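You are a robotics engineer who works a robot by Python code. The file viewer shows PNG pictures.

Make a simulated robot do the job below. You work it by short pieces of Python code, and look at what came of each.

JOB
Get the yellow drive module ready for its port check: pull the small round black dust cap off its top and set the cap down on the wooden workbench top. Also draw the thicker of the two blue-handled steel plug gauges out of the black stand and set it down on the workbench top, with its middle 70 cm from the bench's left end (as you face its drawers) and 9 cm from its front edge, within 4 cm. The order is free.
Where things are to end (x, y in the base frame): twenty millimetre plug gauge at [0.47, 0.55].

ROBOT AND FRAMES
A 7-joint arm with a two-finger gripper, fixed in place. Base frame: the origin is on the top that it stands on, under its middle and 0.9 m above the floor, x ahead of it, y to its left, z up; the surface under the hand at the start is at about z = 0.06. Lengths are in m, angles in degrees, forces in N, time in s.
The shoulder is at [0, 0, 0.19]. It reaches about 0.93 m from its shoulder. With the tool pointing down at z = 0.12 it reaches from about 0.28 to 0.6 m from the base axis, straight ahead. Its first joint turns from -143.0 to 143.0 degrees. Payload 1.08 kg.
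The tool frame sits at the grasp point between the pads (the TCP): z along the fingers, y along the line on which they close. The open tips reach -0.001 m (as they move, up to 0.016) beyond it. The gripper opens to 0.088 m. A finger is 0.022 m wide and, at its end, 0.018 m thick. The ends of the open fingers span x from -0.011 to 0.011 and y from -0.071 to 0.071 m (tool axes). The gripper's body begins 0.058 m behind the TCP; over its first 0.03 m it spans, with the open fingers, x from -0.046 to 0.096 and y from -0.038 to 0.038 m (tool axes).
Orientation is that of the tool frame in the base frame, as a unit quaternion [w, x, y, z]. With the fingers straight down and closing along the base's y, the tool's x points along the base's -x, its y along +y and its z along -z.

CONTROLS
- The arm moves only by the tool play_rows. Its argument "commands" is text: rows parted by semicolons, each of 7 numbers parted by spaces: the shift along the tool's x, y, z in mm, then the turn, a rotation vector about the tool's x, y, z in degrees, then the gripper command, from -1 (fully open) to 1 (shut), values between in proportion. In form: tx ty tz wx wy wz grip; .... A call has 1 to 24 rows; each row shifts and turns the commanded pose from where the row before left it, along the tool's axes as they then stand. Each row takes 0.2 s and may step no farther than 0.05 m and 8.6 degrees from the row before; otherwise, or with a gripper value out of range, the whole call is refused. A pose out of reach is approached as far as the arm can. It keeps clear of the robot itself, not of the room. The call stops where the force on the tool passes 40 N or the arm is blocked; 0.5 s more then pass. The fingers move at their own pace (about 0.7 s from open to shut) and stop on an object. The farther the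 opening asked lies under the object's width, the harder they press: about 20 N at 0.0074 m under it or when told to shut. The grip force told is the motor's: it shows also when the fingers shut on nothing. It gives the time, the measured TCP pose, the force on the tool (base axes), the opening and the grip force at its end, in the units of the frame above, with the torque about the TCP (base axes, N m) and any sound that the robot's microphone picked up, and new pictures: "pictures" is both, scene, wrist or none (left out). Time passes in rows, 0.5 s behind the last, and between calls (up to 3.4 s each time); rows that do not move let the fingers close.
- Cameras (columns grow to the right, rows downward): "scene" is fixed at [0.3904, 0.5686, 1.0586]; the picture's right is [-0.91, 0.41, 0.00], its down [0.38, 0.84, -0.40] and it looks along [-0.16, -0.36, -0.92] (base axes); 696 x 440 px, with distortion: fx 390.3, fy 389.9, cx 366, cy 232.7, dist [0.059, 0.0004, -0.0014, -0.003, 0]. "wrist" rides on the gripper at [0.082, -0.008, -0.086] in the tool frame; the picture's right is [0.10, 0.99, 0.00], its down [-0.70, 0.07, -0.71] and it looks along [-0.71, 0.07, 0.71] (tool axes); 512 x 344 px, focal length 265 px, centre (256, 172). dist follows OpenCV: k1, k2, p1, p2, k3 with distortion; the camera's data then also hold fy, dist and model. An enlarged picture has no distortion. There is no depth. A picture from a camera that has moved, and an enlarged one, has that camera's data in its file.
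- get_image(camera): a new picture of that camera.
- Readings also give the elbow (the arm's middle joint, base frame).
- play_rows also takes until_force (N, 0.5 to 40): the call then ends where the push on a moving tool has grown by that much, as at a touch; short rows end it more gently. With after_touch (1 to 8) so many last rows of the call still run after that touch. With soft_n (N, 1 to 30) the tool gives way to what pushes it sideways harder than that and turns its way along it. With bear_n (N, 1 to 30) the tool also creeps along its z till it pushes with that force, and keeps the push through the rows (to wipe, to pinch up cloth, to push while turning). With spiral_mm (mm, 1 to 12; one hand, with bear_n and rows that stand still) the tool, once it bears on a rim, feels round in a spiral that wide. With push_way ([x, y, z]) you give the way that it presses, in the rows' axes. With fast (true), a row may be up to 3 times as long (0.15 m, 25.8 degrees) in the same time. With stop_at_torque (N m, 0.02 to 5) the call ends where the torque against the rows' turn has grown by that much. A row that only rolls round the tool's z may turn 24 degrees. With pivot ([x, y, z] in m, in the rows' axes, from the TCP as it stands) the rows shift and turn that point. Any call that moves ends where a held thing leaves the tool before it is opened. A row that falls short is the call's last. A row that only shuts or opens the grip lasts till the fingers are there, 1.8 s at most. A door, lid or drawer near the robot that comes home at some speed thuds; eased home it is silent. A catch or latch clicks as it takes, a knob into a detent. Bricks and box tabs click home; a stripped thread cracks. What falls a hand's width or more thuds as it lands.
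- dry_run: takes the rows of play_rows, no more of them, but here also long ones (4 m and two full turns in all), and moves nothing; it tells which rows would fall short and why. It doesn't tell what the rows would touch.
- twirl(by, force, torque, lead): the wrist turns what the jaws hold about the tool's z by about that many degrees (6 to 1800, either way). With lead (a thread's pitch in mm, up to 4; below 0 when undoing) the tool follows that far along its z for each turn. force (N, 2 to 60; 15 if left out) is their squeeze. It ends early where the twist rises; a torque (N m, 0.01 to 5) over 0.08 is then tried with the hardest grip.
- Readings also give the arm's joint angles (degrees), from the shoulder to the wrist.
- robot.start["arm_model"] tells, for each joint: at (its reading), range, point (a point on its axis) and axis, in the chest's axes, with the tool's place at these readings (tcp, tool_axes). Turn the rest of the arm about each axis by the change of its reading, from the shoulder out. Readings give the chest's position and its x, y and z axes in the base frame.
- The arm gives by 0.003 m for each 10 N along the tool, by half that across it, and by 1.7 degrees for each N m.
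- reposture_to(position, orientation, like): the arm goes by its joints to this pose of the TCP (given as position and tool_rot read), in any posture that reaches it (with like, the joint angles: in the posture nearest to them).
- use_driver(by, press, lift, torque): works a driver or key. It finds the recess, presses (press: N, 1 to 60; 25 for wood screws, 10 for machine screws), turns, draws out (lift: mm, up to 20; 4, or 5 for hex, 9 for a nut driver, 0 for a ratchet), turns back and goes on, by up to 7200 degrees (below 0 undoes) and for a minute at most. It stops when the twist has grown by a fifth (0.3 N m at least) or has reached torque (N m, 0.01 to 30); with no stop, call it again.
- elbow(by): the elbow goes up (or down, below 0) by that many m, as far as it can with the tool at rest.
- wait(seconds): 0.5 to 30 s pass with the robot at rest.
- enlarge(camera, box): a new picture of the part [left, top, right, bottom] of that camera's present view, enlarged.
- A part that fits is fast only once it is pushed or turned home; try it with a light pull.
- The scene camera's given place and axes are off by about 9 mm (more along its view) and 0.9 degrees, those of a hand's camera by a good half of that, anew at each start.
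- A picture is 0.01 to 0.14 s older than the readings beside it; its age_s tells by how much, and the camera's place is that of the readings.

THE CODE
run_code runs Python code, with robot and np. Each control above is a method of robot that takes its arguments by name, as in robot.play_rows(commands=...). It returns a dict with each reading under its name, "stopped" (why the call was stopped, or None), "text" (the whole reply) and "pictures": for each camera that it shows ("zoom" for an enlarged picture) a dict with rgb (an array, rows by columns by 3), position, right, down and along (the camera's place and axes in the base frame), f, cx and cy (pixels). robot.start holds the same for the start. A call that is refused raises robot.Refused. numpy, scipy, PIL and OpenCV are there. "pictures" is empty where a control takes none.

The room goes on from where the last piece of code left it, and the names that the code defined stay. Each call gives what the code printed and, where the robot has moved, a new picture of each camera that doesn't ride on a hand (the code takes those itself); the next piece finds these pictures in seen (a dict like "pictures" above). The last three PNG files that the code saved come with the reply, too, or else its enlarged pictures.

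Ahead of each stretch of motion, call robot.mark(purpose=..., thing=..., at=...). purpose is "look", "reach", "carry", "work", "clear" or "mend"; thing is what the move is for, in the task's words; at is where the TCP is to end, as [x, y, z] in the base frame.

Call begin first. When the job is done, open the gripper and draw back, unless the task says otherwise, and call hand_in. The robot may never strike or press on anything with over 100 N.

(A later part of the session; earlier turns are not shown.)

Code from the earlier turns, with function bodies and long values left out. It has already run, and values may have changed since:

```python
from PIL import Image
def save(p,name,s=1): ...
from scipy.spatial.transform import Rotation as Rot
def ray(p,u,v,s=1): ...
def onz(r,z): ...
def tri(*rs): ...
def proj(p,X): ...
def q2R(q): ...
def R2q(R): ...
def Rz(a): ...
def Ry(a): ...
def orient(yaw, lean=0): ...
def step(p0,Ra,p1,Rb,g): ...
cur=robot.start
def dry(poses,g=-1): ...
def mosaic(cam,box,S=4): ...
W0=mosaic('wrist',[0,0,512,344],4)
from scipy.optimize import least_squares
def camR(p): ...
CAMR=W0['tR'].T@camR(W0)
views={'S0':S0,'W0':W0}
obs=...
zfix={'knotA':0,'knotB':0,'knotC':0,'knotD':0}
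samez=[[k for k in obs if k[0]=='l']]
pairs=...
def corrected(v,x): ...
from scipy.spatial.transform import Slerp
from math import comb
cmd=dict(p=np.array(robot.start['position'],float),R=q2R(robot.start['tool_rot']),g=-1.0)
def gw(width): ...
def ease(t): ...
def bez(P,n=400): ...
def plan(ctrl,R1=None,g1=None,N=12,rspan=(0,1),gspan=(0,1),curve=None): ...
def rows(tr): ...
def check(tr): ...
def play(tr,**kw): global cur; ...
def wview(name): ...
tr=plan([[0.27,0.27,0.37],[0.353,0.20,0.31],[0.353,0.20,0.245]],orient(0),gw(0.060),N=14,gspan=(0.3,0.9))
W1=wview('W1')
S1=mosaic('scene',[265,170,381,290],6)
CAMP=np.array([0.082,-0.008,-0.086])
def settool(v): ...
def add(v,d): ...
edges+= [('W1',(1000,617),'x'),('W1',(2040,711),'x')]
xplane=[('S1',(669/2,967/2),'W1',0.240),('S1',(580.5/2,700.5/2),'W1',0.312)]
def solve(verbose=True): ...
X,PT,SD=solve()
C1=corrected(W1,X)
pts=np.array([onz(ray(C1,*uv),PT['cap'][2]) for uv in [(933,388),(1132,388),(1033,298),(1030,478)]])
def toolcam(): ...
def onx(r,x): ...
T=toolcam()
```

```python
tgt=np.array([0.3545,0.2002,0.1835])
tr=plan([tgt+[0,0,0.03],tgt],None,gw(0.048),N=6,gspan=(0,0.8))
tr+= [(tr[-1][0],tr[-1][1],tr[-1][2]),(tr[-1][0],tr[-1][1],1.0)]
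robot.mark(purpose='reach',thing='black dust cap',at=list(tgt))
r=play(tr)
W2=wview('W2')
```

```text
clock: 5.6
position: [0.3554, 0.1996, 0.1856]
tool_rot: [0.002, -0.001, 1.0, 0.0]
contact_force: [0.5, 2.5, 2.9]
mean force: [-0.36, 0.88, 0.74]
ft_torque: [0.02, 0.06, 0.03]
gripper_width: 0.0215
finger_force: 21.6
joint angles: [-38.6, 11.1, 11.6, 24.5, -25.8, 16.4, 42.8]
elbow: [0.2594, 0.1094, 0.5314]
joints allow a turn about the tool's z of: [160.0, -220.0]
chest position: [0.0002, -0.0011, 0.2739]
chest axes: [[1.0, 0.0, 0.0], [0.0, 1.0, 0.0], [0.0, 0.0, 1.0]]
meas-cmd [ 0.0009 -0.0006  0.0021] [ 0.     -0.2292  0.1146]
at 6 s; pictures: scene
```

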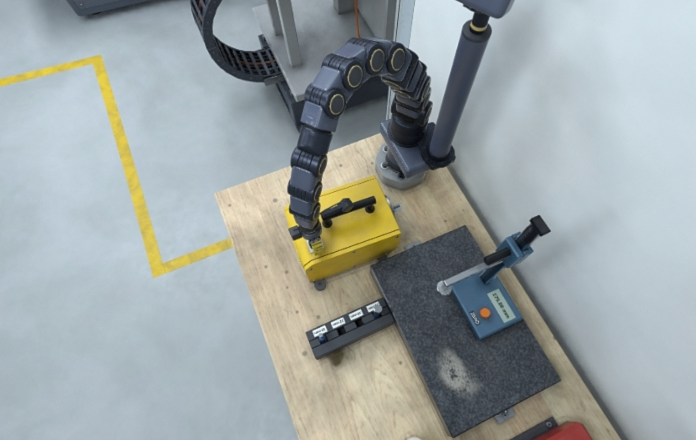

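View /workdir/runs/start0/W2.png

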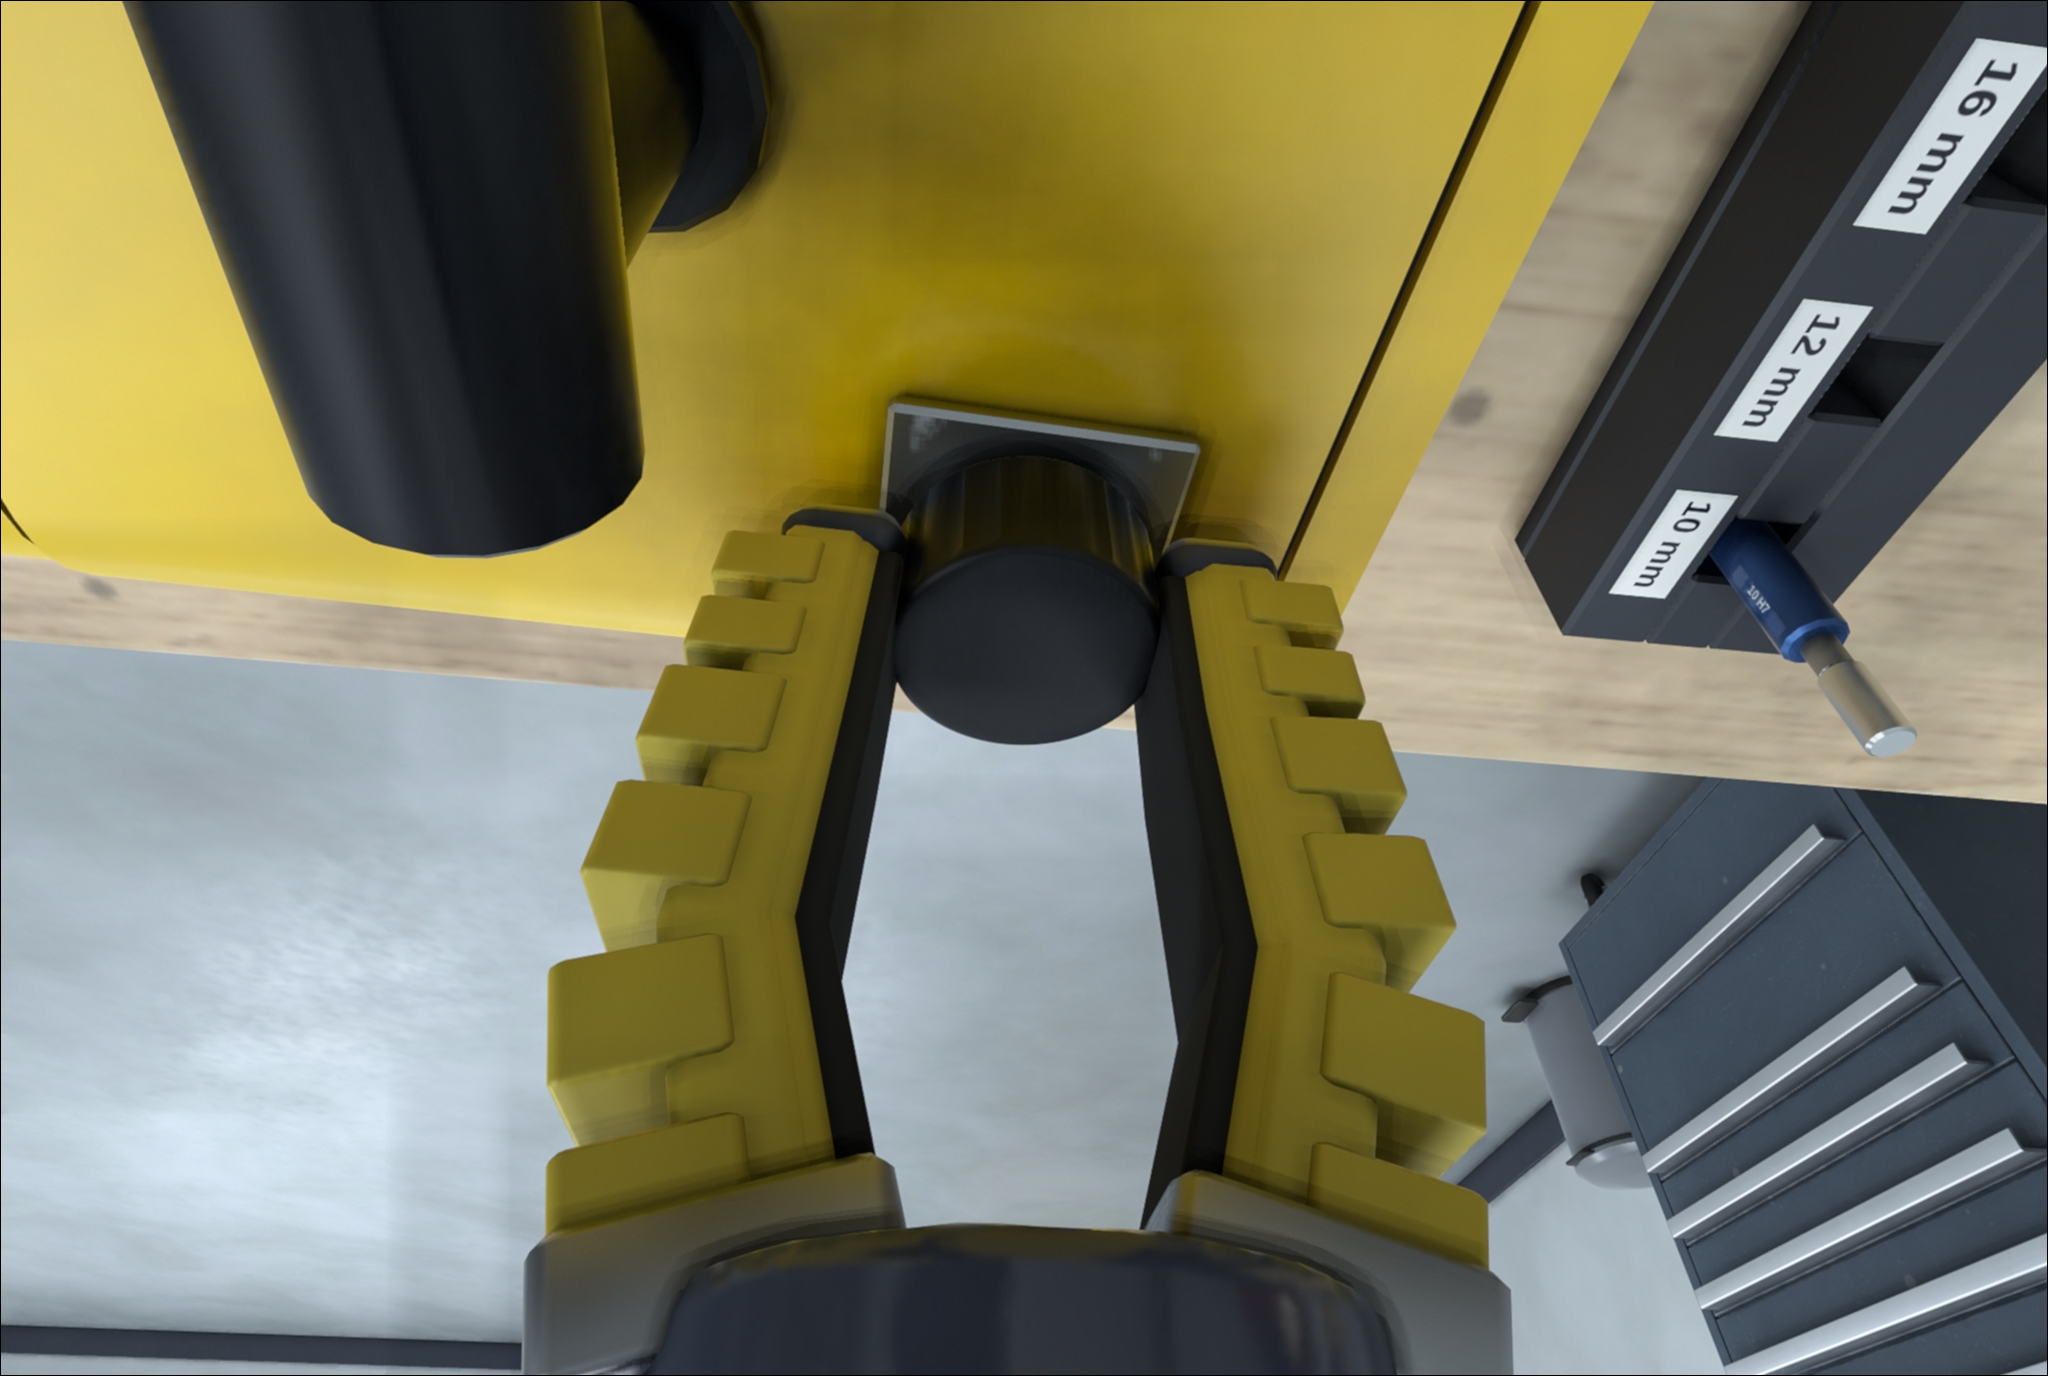

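```python
settool(W2);print(W2['tp'])
tgt=cmd['p']+[0,0,0.04]
tr=plan([tgt],N=9)
robot.mark(purpose='work',thing='black dust cap',at=list(tgt))
r=play(tr)
W3=wview('W3')
```

```text
[0.3559 0.2002 0.1857]
clock: 7.9
position: [0.3552, 0.2007, 0.2233]
tool_rot: [0.002, -0.001, 1.0, -0.001]
contact_force: [0.4, 0.2, 1.1]
ft_torque: [0.01, 0.0, -0.05]
gripper_width: 0.0
finger_force: 11.1
joint angles: [-39.6, 9.6, 11.7, 23.6, -24.7, 19.0, 41.8]
elbow: [0.2457, 0.1033, 0.5527]
joints allow a turn about the tool's z of: [160.0, -220.0]
chest position: [0.0002, -0.0011, 0.2739]
chest axes: [[1.0, 0.0, 0.0], [0.0, 1.0, 0.0], [0.0, 0.0, 1.0]]
heard: pop
meas-cmd [ 0.0007  0.0005 -0.0002] [-0.1146 -0.2292  0.1146]
at 8 s; pictures: scene
```

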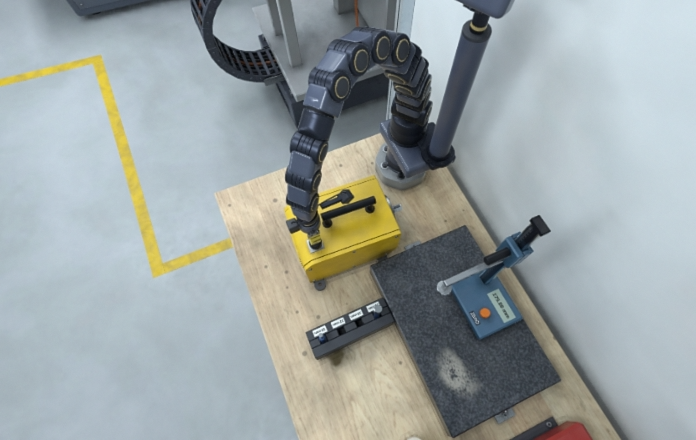

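View /workdir/runs/start0/W3.png

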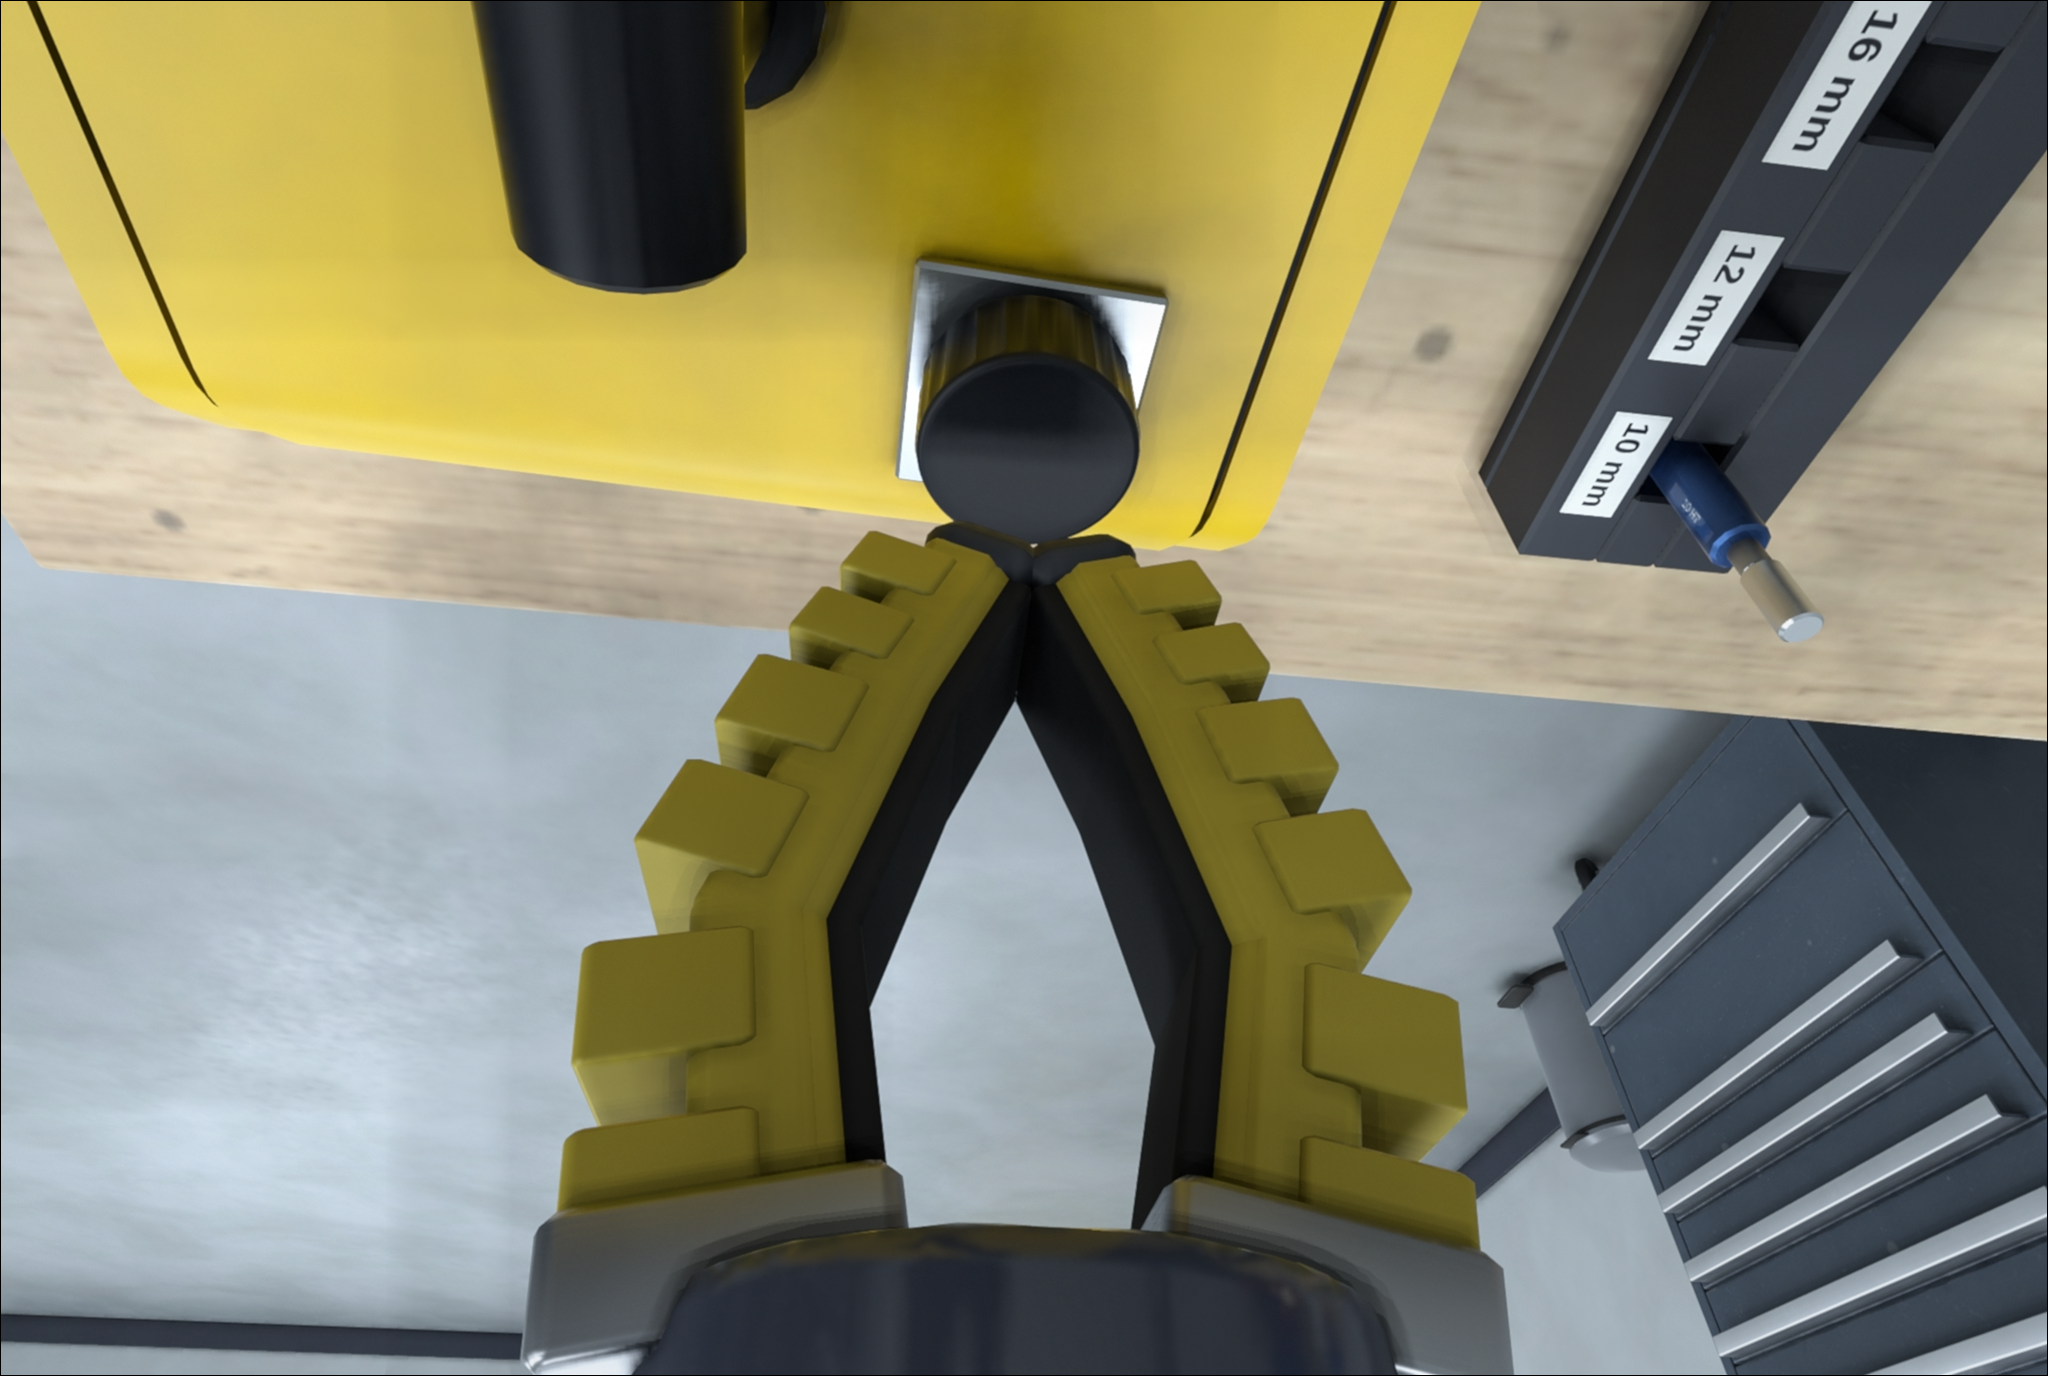

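```python
settool(W3);print(W3['tp'])
views['W2']=W2;views['W3']=W3
add('W2',{'knotA':(1469,406),'g10':(1890,741),'l10a':(1610,593),'l10b':(1675,490),'l10c':(1738,496),'l12a':(1714,434),'l12b':(1802,299),'l12c':(1873,307),'l12d':(1777,442),'l16a':(1853,225),'l16d':(1926,234),'knotF':(98,587),'pl1':(892,408),'pl2':(1198,454)})
add('W3',{'knotA':(1433,344),'g10':(1801,627),'l10a':(1560,512),'l10b':(1617,411),'l10c':(1672,417),'l12a':(1648,358),'l12b':(1722,230),'l12c':(1784,237),'l12d':(1706,365),'l16a':(1762,161),'l16d':(1827,169),'knotF':(168,519),'corner':(42,567),'pl1':(918,265),'pl2':(1166,303),'pl3':(897,477)})
X,PT,SD=solve()
for n in ('g20','g10','l20a','cap','pl1','pl2','pl3'): print(n,PT[n],SD[n])
def circ(C,uvs,z):
    P=np.array([onz(ray(C,*uv),z)[:2] for uv in uvs]); A=np.c_[2*P,np.ones(len(P))]; s=np.linalg.lstsq(A,(P**2).sum(1),rcond=None)[0]
    return s[:2],2*np.sqrt(s[2]+s[:2]@s[:2])
for k,uvs in (('W1',[(933,388),(1132,388),(1033,298),(1030,478)]),('W2',[(894,645),(1160,632),(1030,545),(1022,744)]),('W3',[(916,448),(1139,445),(1028,353),(1026,543)])):
    for zz in (0.180,0.182,0.184,0.186): print(k,zz,circ(corrected(views[k],X),uvs,zz))
S3=mosaic('scene',[275,205,391,278],6); S3['kind']='s'; save(S3,'S3.png',2)
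z=robot.enlarge(camera='wrist',box=[205,55,305,155])['pictures']['zoom'];
g=(255*(z['rgb']/255.)**0.55).astype(np.uint8); Image.fromarray(g).resize((1024,688)).save('zc.png')
```

```text
[0.3549 0.2003 0.2242]
xplane -0.00040133712231676065
xplane 0.0005117915600234088
cost 25.489564320724472 scene [0.0084 0.0041 0.0009] [ 0.1666  0.59   -0.1872] wrist [0.0007 0.0002 0.0033] [ 0.4993 -0.2091 -0.2562] sd [0.0011 0.0004 0.0015] edges [ 0.5624 -0.1489]
W0 tool [0.133  0.4275 0.3743] [-0.0301  0.0714  0.0361]
W1 tool [0.3536 0.1996 0.2459] [-0.0197 -0.1605 -0.1612]
W2 tool [0.3559 0.2003 0.1853] [0.06   0.036  0.0845]
W3 tool [0.3551 0.2006 0.2238] [-0.0495 -0.0658 -0.0495]
g20 [0.2767 0.3991 0.1112] [0.0011 0.0009 0.0015]
g10 [0.4259 0.3988 0.1114] [0.0011 0.001  0.0009]
l20a [0.293  0.369  0.0459] [0.0012 0.0009 0.0008]
cap [0.3541 0.2002 0.1817] [0.001  0.0005 0.0015]
pl1 [0.3365 0.1834 0.1637] [0.001  0.0005 0.0014]
pl2 [0.3382 0.2182 0.1638] [0.001  0.0005 0.0014]
pl3 [0.3714 0.1814 0.1638] [0.001  0.0006 0.0014]
W1 0.18 (array([0.3559, 0.2004]), np.float64(0.03098112384842067))
W1 0.182 (array([0.3548, 0.2003]), np.float64(0.0305641016051574))
W1 0.184 (array([0.3536, 0.2002]), np.float64(0.03014707936188621))
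W1 0.186 (array([0.3525, 0.2001]), np.float64(0.02973005711863104))
W2 0.18 (array([0.3565, 0.2008]), np.float64(0.030889144432694263))
W2 0.182 (array([0.3546, 0.2006]), np.float64(0.03018459681261789))
W2 0.184 (array([0.3527, 0.2004]), np.float64(0.02948004919253936))
W2 0.186 (array([0.3508, 0.2002]), np.float64(0.028775501572448868))
W3 0.18 (array([0.3544, 0.2006]), np.float64(0.03077335300548058))
W3 0.182 (array([0.3531, 0.2005]), np.float64(0.030286028910737603))
W3 0.184 (array([0.3518, 0.2003]), np.float64(0.029798704815984442))
W3 0.186 (array([0.3505, 0.2002]), np.float64(0.02931138072122248))
at 8 s; pictures: S3.png, zc.png
```

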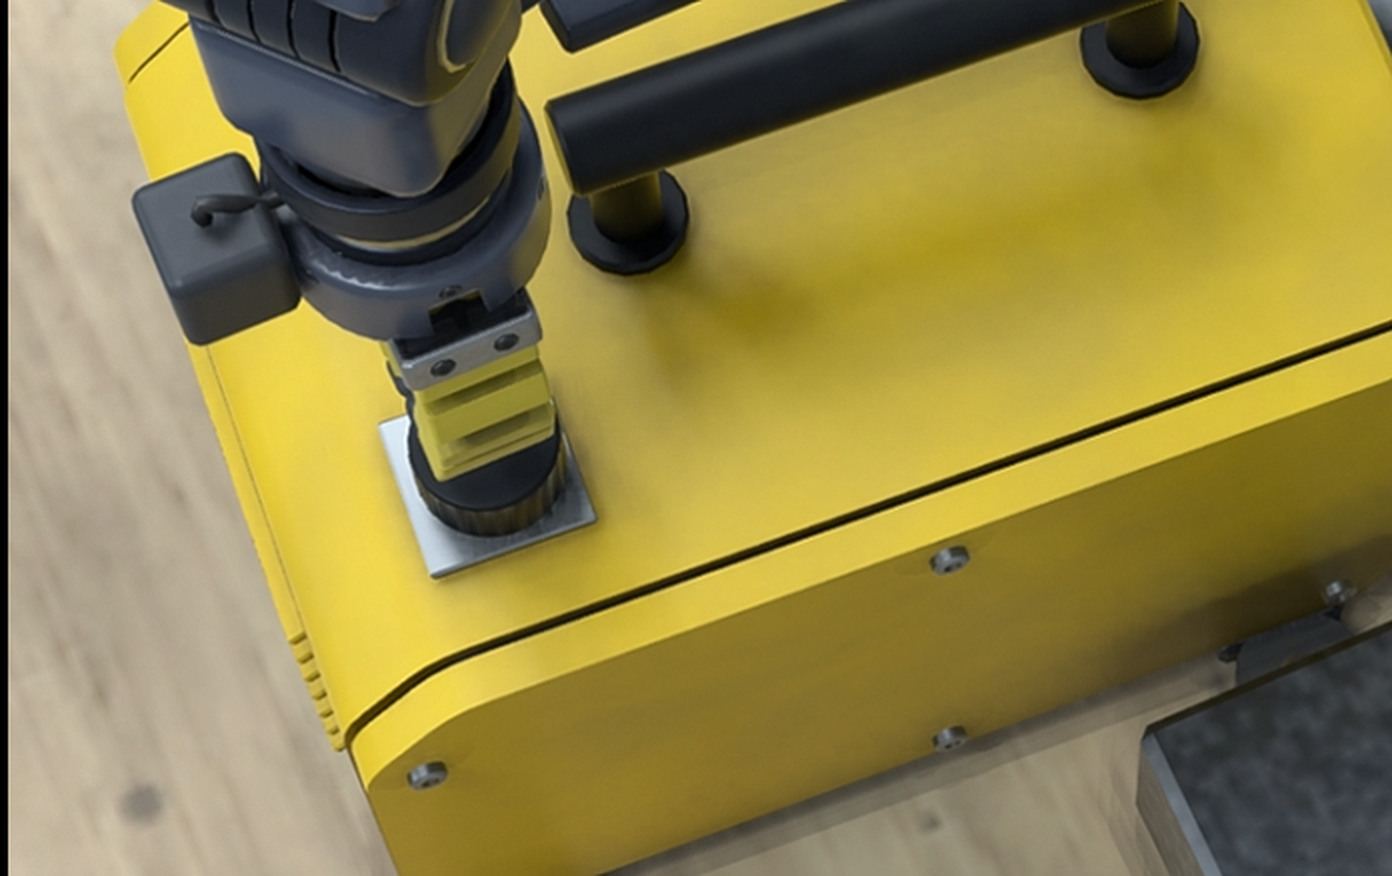

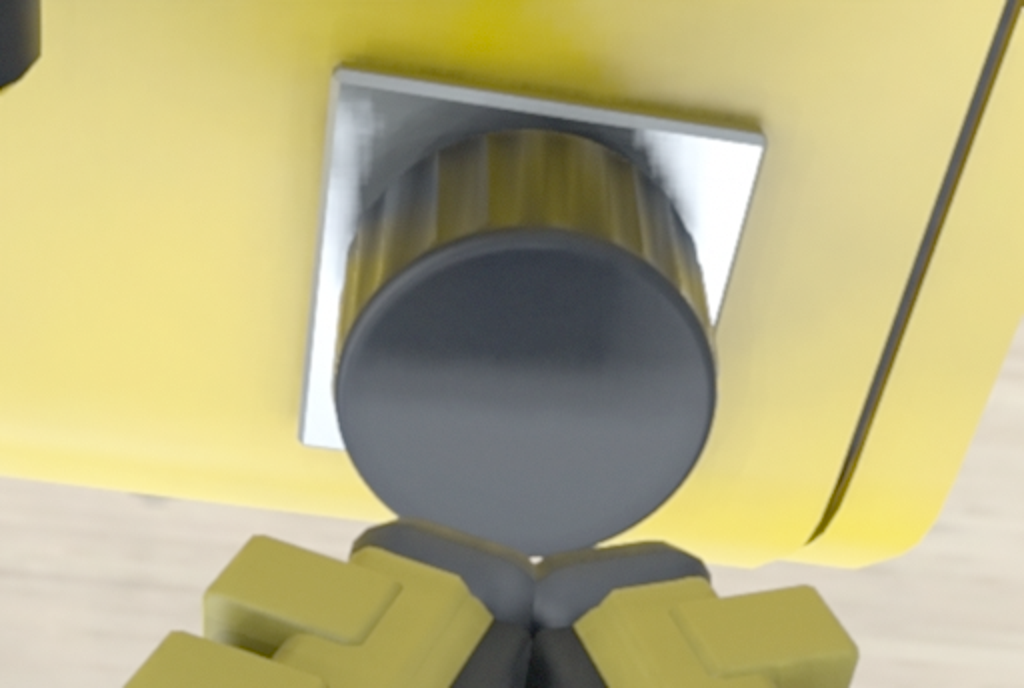

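```python
T=toolcam()
print('W2 finger outline in the tool frame')
for uv in [(830,510),(880,515),(903,545),(900,600),(868,750),(832,920),(1215,543),(1175,545),(1163,570),(1170,620),(1192,760),(1225,945)]: print(uv,onx(ray(T,*uv),0.010))
print('far edges')
for uv in [(895,685),(842,982),(1136,708),(1145,820),(1178,1043)]: print(uv,onx(ray(T,*uv),-0.010))
print('W3')
for uv in [(960,525),(1030,560),(1030,585),(1100,537)]: print(uv,onx(ray(T,*uv),0.010))
C2=corrected(W2,X)
for zz in (0.163,0.165,0.167,0.169): print(zz,onz(ray(C2,1040,457),zz), onz(ray(corrected(W3,X),1037,296),zz))
g=(255*(W2['rgb'][350:950,700:1400]/255.)**0.5).astype(np.uint8); Image.fromarray(g).resize((1400,1200),Image.LANCZOS).save('zc.png')
```

```text
W2 finger outline in the tool frame
(830, 510) [ 0.01   -0.0229  0.0148]
(880, 515) [ 0.01   -0.0173  0.0147]
(903, 545) [ 0.01   -0.0143  0.0097]
(900, 600) [ 0.01   -0.0138  0.0006]
(868, 750) [ 0.01   -0.0148 -0.0201]
(832, 920) [ 0.01   -0.0156 -0.0377]
(1215, 543) [0.01   0.0211 0.0152]
(1175, 545) [0.01   0.0163 0.0141]
(1163, 570) [0.01   0.0145 0.0094]
(1170, 620) [0.01   0.0146 0.0011]
(1192, 760) [ 0.01    0.0149 -0.0183]
(1225, 945) [ 0.01    0.0156 -0.0377]
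far edges
(895, 685) [-0.01   -0.0146  0.0078]
(842, 982) [-0.01   -0.0159 -0.032 ]
(1136, 708) [-0.01    0.015   0.0072]
(1145, 820) [-0.01    0.0149 -0.01  ]
(1178, 1043) [-0.01    0.0161 -0.0362]
W3
(960, 525) [ 0.01   -0.0083  0.0142]
(1030, 560) [ 0.01   -0.0003  0.0091]
(1030, 585) [ 0.01   -0.0003  0.0048]
(1100, 537) [0.01   0.0077 0.0144]
0.163 [0.3413 0.2004 0.163 ] [0.3395 0.2001 0.163 ]
0.165 [0.34   0.2003 0.165 ] [0.3385 0.2    0.165 ]
0.167 [0.3387 0.2001 0.167 ] [0.3376 0.1999 0.167 ]
0.169 [0.3374 0.2    0.169 ] [0.3367 0.1998 0.169 ]
at 8 s; pictures: zc.png
```

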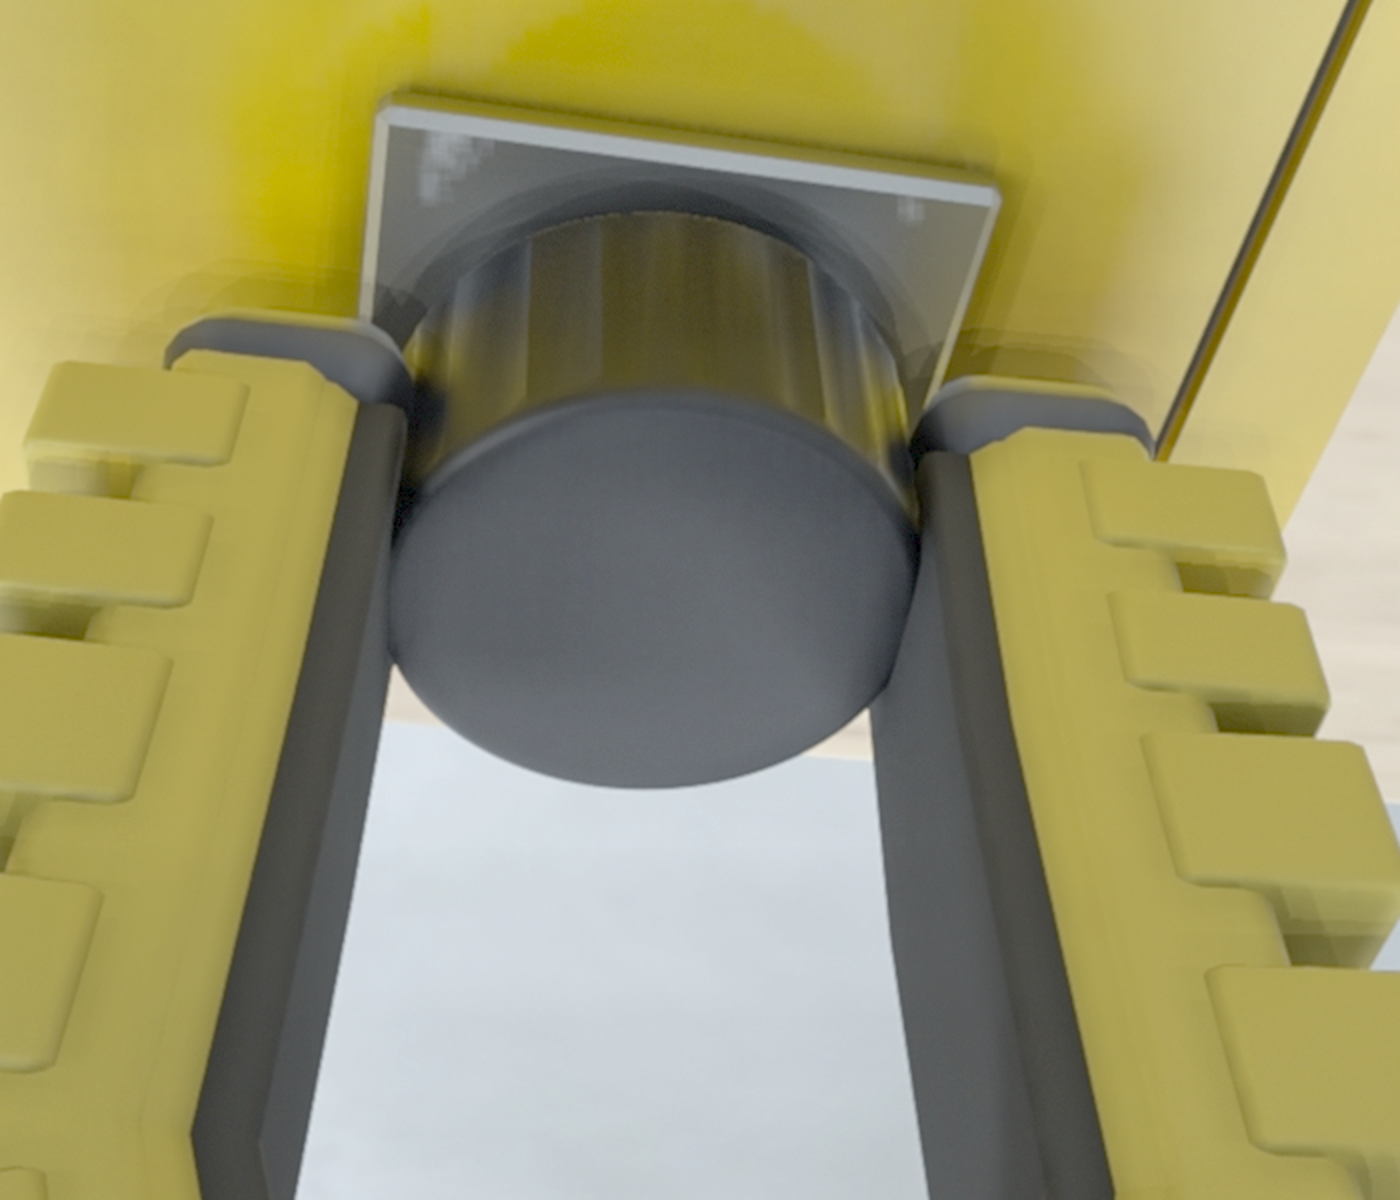

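```python
tgt=np.array([0.3525,0.2002,0.178])
robot.mark(purpose='mend',thing='black dust cap',at=list(tgt))
p0=cmd['p'].copy();R=cmd['R'];go=gw(0.048)
tr=[(p0+(tgt-p0)*s,R,go) for s in (0.03,0.10,0.22,0.42,0.65,0.85,0.96,1.0,1.0)]
tr+=[(tgt,R,1.0)]
r=play(tr)
W4=wview('W4');settool(W4);print(W4['tp'])
g=(255*(W4['rgb'][350:950,700:1400]/255.)**0.5).astype(np.uint8); Image.fromarray(g).resize((1400,1200),Image.LANCZOS).save('zc.png')
```

```text
clock: 10.5
position: [0.3532, 0.1997, 0.1779]
tool_rot: [0.003, 0.0, 1.0, 0.0]
contact_force: [-0.9, -0.1, 2.5]
mean force: [-0.4, 0.1, 2.3]
ft_torque: [-0.02, 0.0, -0.03]
gripper_width: 0.022
finger_force: 22.4
joint angles: [-37.8, 11.2, 10.8, 24.9, -24.8, 15.8, 42.8]
elbow: [0.2621, 0.1182, 0.5292]
joints allow a turn about the tool's z of: [160.0, -230.0]
chest position: [0.0002, -0.0011, 0.2739]
chest axes: [[1.0, 0.0, 0.0], [0.0, 1.0, 0.0], [0.0, 0.0, 1.0]]
meas-cmd [ 0.0007 -0.0005 -0.0001] [ 0.     -0.3438  0.    ]
[0.3538 0.2002 0.1786]
at 11 s; pictures: scene, zc.png
```

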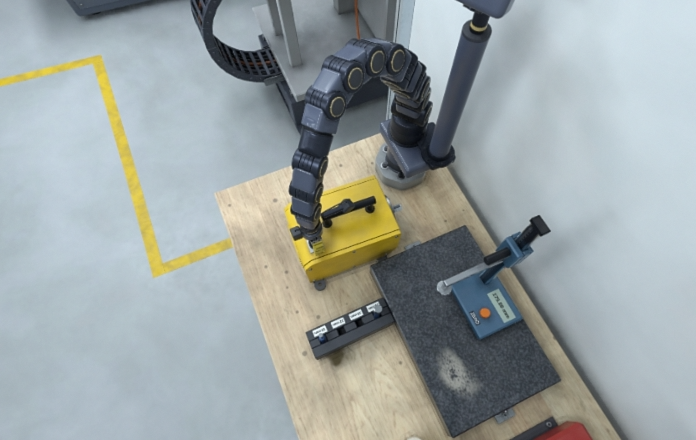

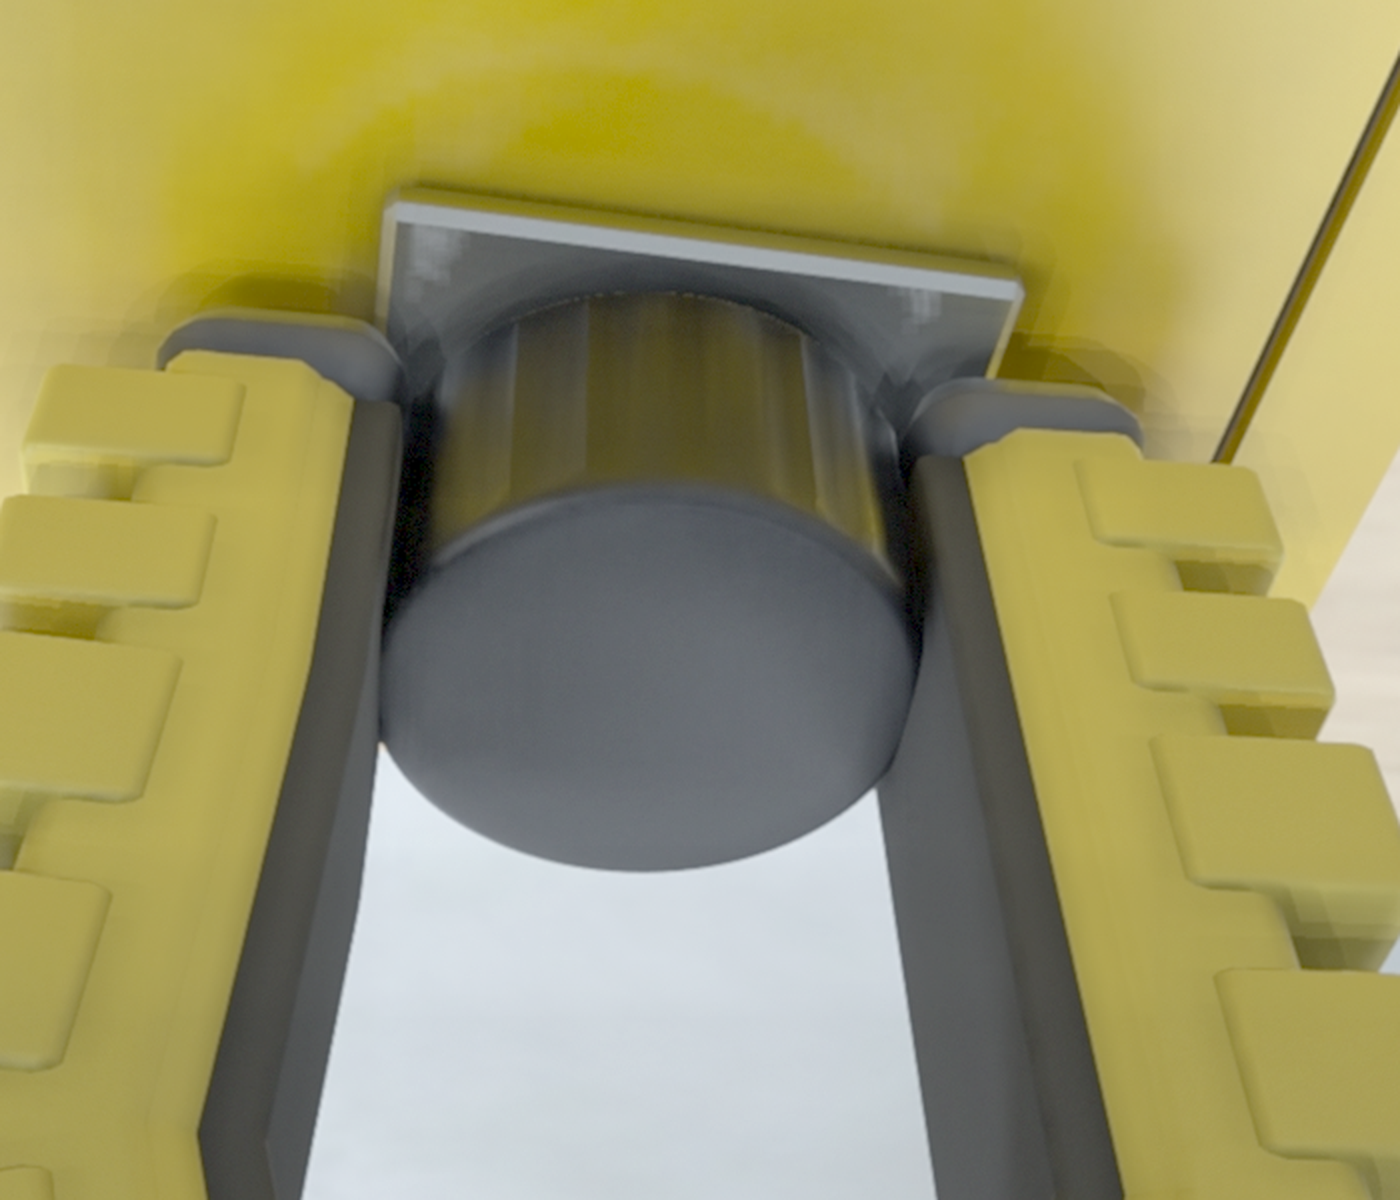

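```python
p0=cmd['p'].copy();R=cmd['R']
tr=[(p0+[0,0,d/1000],R,1.0) for d in (1,2.5,4.5,6.5,9,12,15.5,19.5,24,28,30)]
robot.mark(purpose='work',thing='black dust cap',at=list(tr[-1][0]))
r=play(tr)
W5=wview('W5');settool(W5);print(W5['tp'])
g=(255*(W5['rgb'][200:950,650:1450]/255.)**0.5).astype(np.uint8); Image.fromarray(g).resize((1200,1125),Image.LANCZOS).save('zc.png')
```

```text
clock: 13.0
position: [0.3542, 0.2002, 0.2086]
tool_rot: [0.003, 0.0, 1.0, 0.0]
contact_force: [1.1, -0.3, -0.1]
ft_torque: [-0.01, -0.05, 0.01]
gripper_width: 0.0217
finger_force: 21.4
joint angles: [-39.8, 10.0, 12.5, 24.2, -27.2, 17.9, 43.5]
elbow: [0.2504, 0.1051, 0.5448]
joints allow a turn about the tool's z of: [160.0, -220.0]
chest position: [0.0002, -0.0011, 0.2739]
chest axes: [[1.0, 0.0, 0.0], [0.0, 1.0, 0.0], [0.0, 0.0, 1.0]]
meas-cmd [0.0017 0.     0.0006] [ 0.     -0.3438  0.    ]
[0.3551 0.2    0.2078]
at 13 s; pictures: scene, zc.png
```

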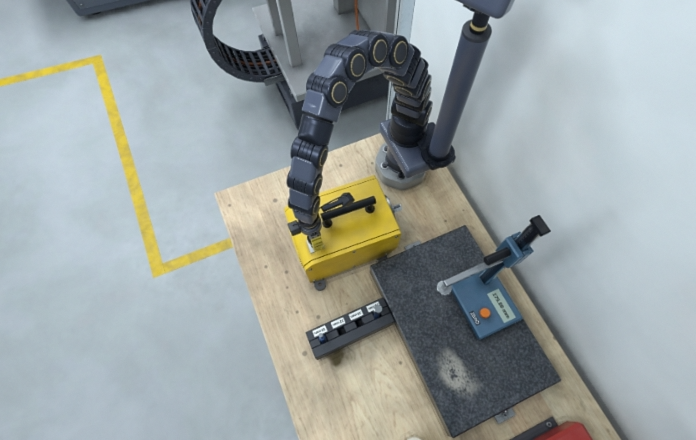

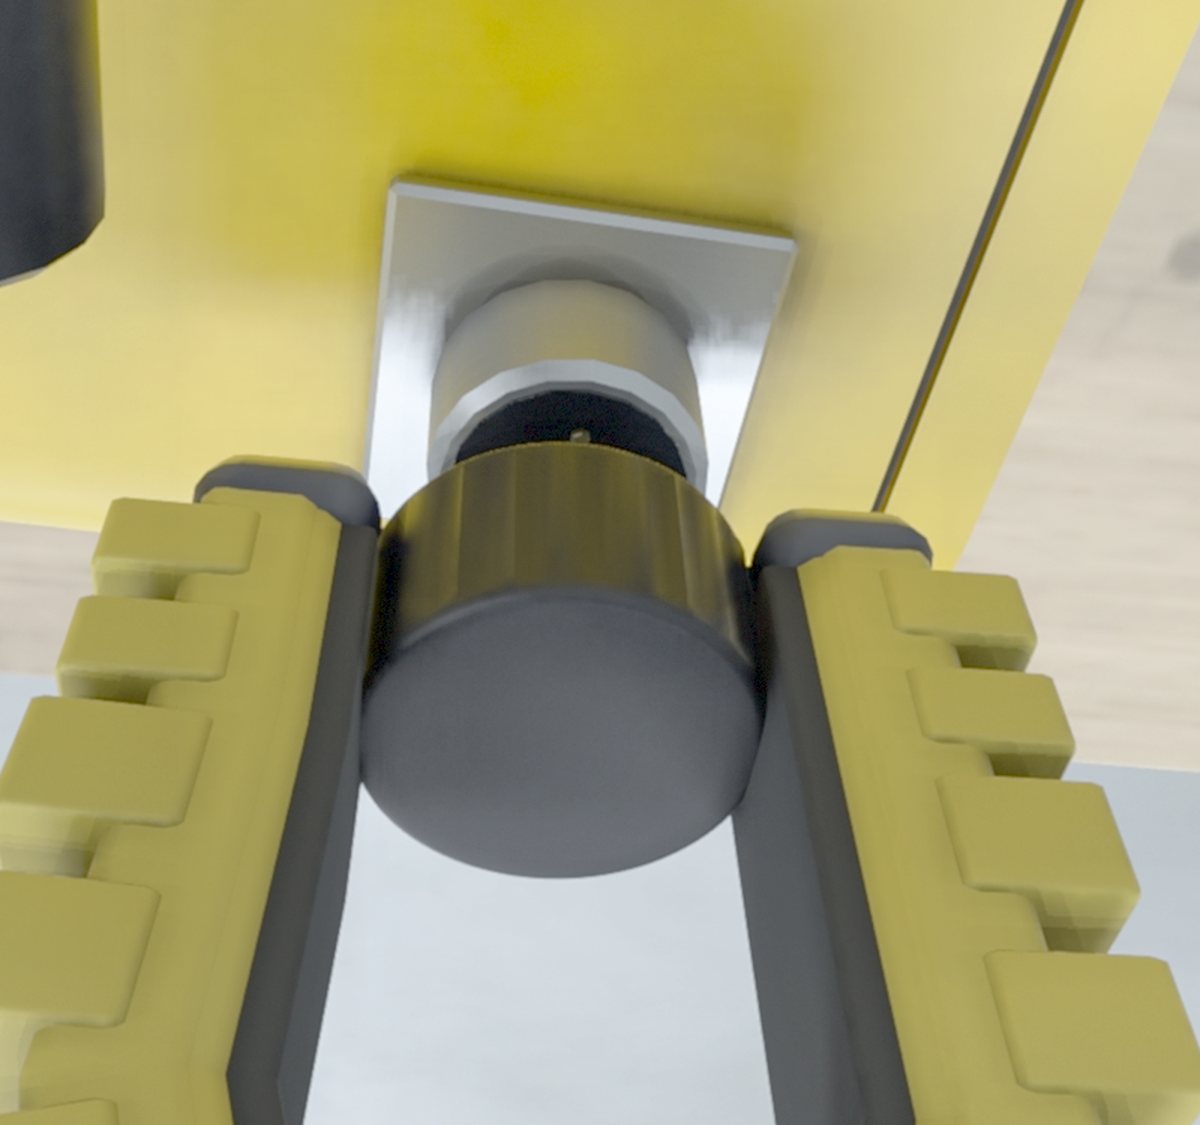

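```python
T=toolcam()
uvs=[(650+u/1.5,200+v/1.5) for u,v in [(361,745),(765,735),(565,590),(558,877)]]
for zz in (-0.005,-0.003,-0.001,0.001): print(zz,circ(T,uvs,zz))
for zz in (0.013,0.015,0.017): print(zz,onz(ray(T,650+575/1.5,200+441/1.5),zz))
tgt=np.array([0.475,0.305,0.026])
tr=plan([[0.385,0.228,0.235],[0.475,0.305,0.25],[0.475,0.305,0.15],tgt],N=14)
for p,_,_ in tr: print(p)
check(tr)
tr2=[(tgt-[0,0,d/1000],cmd['R'],1.0) for d in (3,6,8,10,12,14)]
print(robot.dry_run(commands=rows(tr+tr2))['text'])
```

```text
-0.005 (array([ 0.0028, -0.    ]), np.float64(0.0285389451338761))
-0.003 (array([0.0007, 0.0002]), np.float64(0.029273878101565145))
-0.001 (array([-0.0013,  0.0004]), np.float64(0.030008811069254196))
0.001 (array([-0.0034,  0.0006]), np.float64(0.030743744036943254))
0.013 [ 0.016  -0.0006  0.013 ]
0.015 [ 0.0146 -0.0005  0.015 ]
0.017 [ 0.0132 -0.0003  0.017 ]
[0.3555 0.2028 0.2103]
[0.3645 0.2104 0.2158]
[0.3789 0.2228 0.2216]
[0.3981 0.2392 0.2248]
[0.4204 0.2583 0.2216]
[0.4423 0.277  0.2074]
[0.4586 0.291  0.1817]
[0.4679 0.2989 0.1503]
[0.4724 0.3027 0.1184]
[0.4742 0.3043 0.0889]
[0.4748 0.3049 0.0635]
[0.475  0.305  0.0436]
[0.475  0.305  0.0306]
[0.475 0.305 0.026]
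rows 14 max step 33.7 max turn 0.0 every row is in reach
every row is in reach
at 13 s; pictures: scene
```

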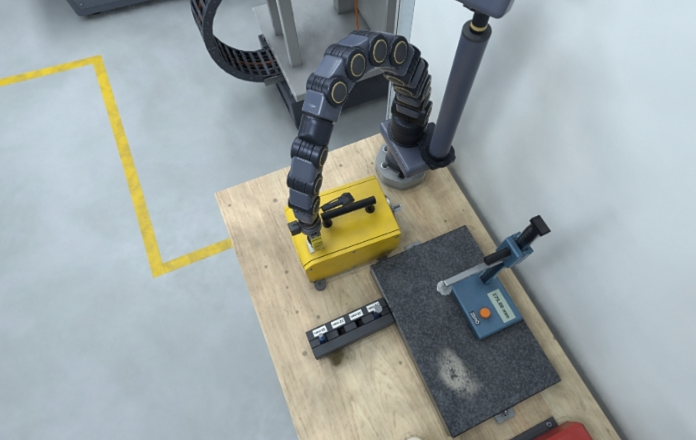

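```python
robot.mark(purpose='carry',thing='black dust cap',at=[0.475,0.305,0.016])
r=play(tr)
if not r['stopped']:
    r=play(tr2,until_force=3)
W6=wview('W6');settool(W6);print(W6['tp'])
save(W6,'W6s.png',0.6)
```

```text
clock: 16.2
position: [0.4764, 0.3052, 0.0263]
tool_rot: [-0.001, 0.001, 1.0, 0.001]
contact_force: [0.4, -0.8, -0.3]
ft_torque: [-0.05, -0.07, 0.01]
gripper_width: 0.0217
finger_force: 21.8
joint angles: [-51.0, 29.5, 12.8, 5.4, -0.6, 23.2, 25.7]
elbow: [0.3262, 0.2356, 0.3289]
joints allow a turn about the tool's z of: [150.0, -210.0]
chest position: [0.0002, -0.0011, 0.2739]
chest axes: [[1.0, 0.0, 0.0], [0.0, 1.0, 0.0], [0.0, 0.0, 1.0]]
meas-cmd [0.0014 0.0002 0.0003] [ 0.1146  0.1146 -0.1146]
clock: 17.7
position: [0.4758, 0.3036, 0.0183]
tool_rot: [-0.001, 0.001, 1.0, 0.0]
contact_force: [-0.4, -0.8, 0.3]
ft_torque: [-0.06, 0.0, 0.03]
gripper_width: 0.0217
finger_force: 21.6
joint angles: [-52.8, 30.2, 13.9, 4.9, 0.3, 23.3, 24.9]
elbow: [0.3245, 0.2369, 0.3179]
joints allow a turn about the tool's z of: [150.0, -210.0]
chest position: [0.0002, -0.0011, 0.2739]
chest axes: [[1.0, 0.0, 0.0], [0.0, 1.0, 0.0], [0.0, 0.0, 1.0]]
stopped in row 5: the force on the tool changed by as much as was asked; the commanded pose now lies on the row's line, as far along as the tool got
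meas-cmd [ 0.0008 -0.0014  0.0063] [ 0.      0.1146 -0.1146]
[0.4754 0.3034 0.0168]
at 18 s; pictures: scene, W6s.png
```

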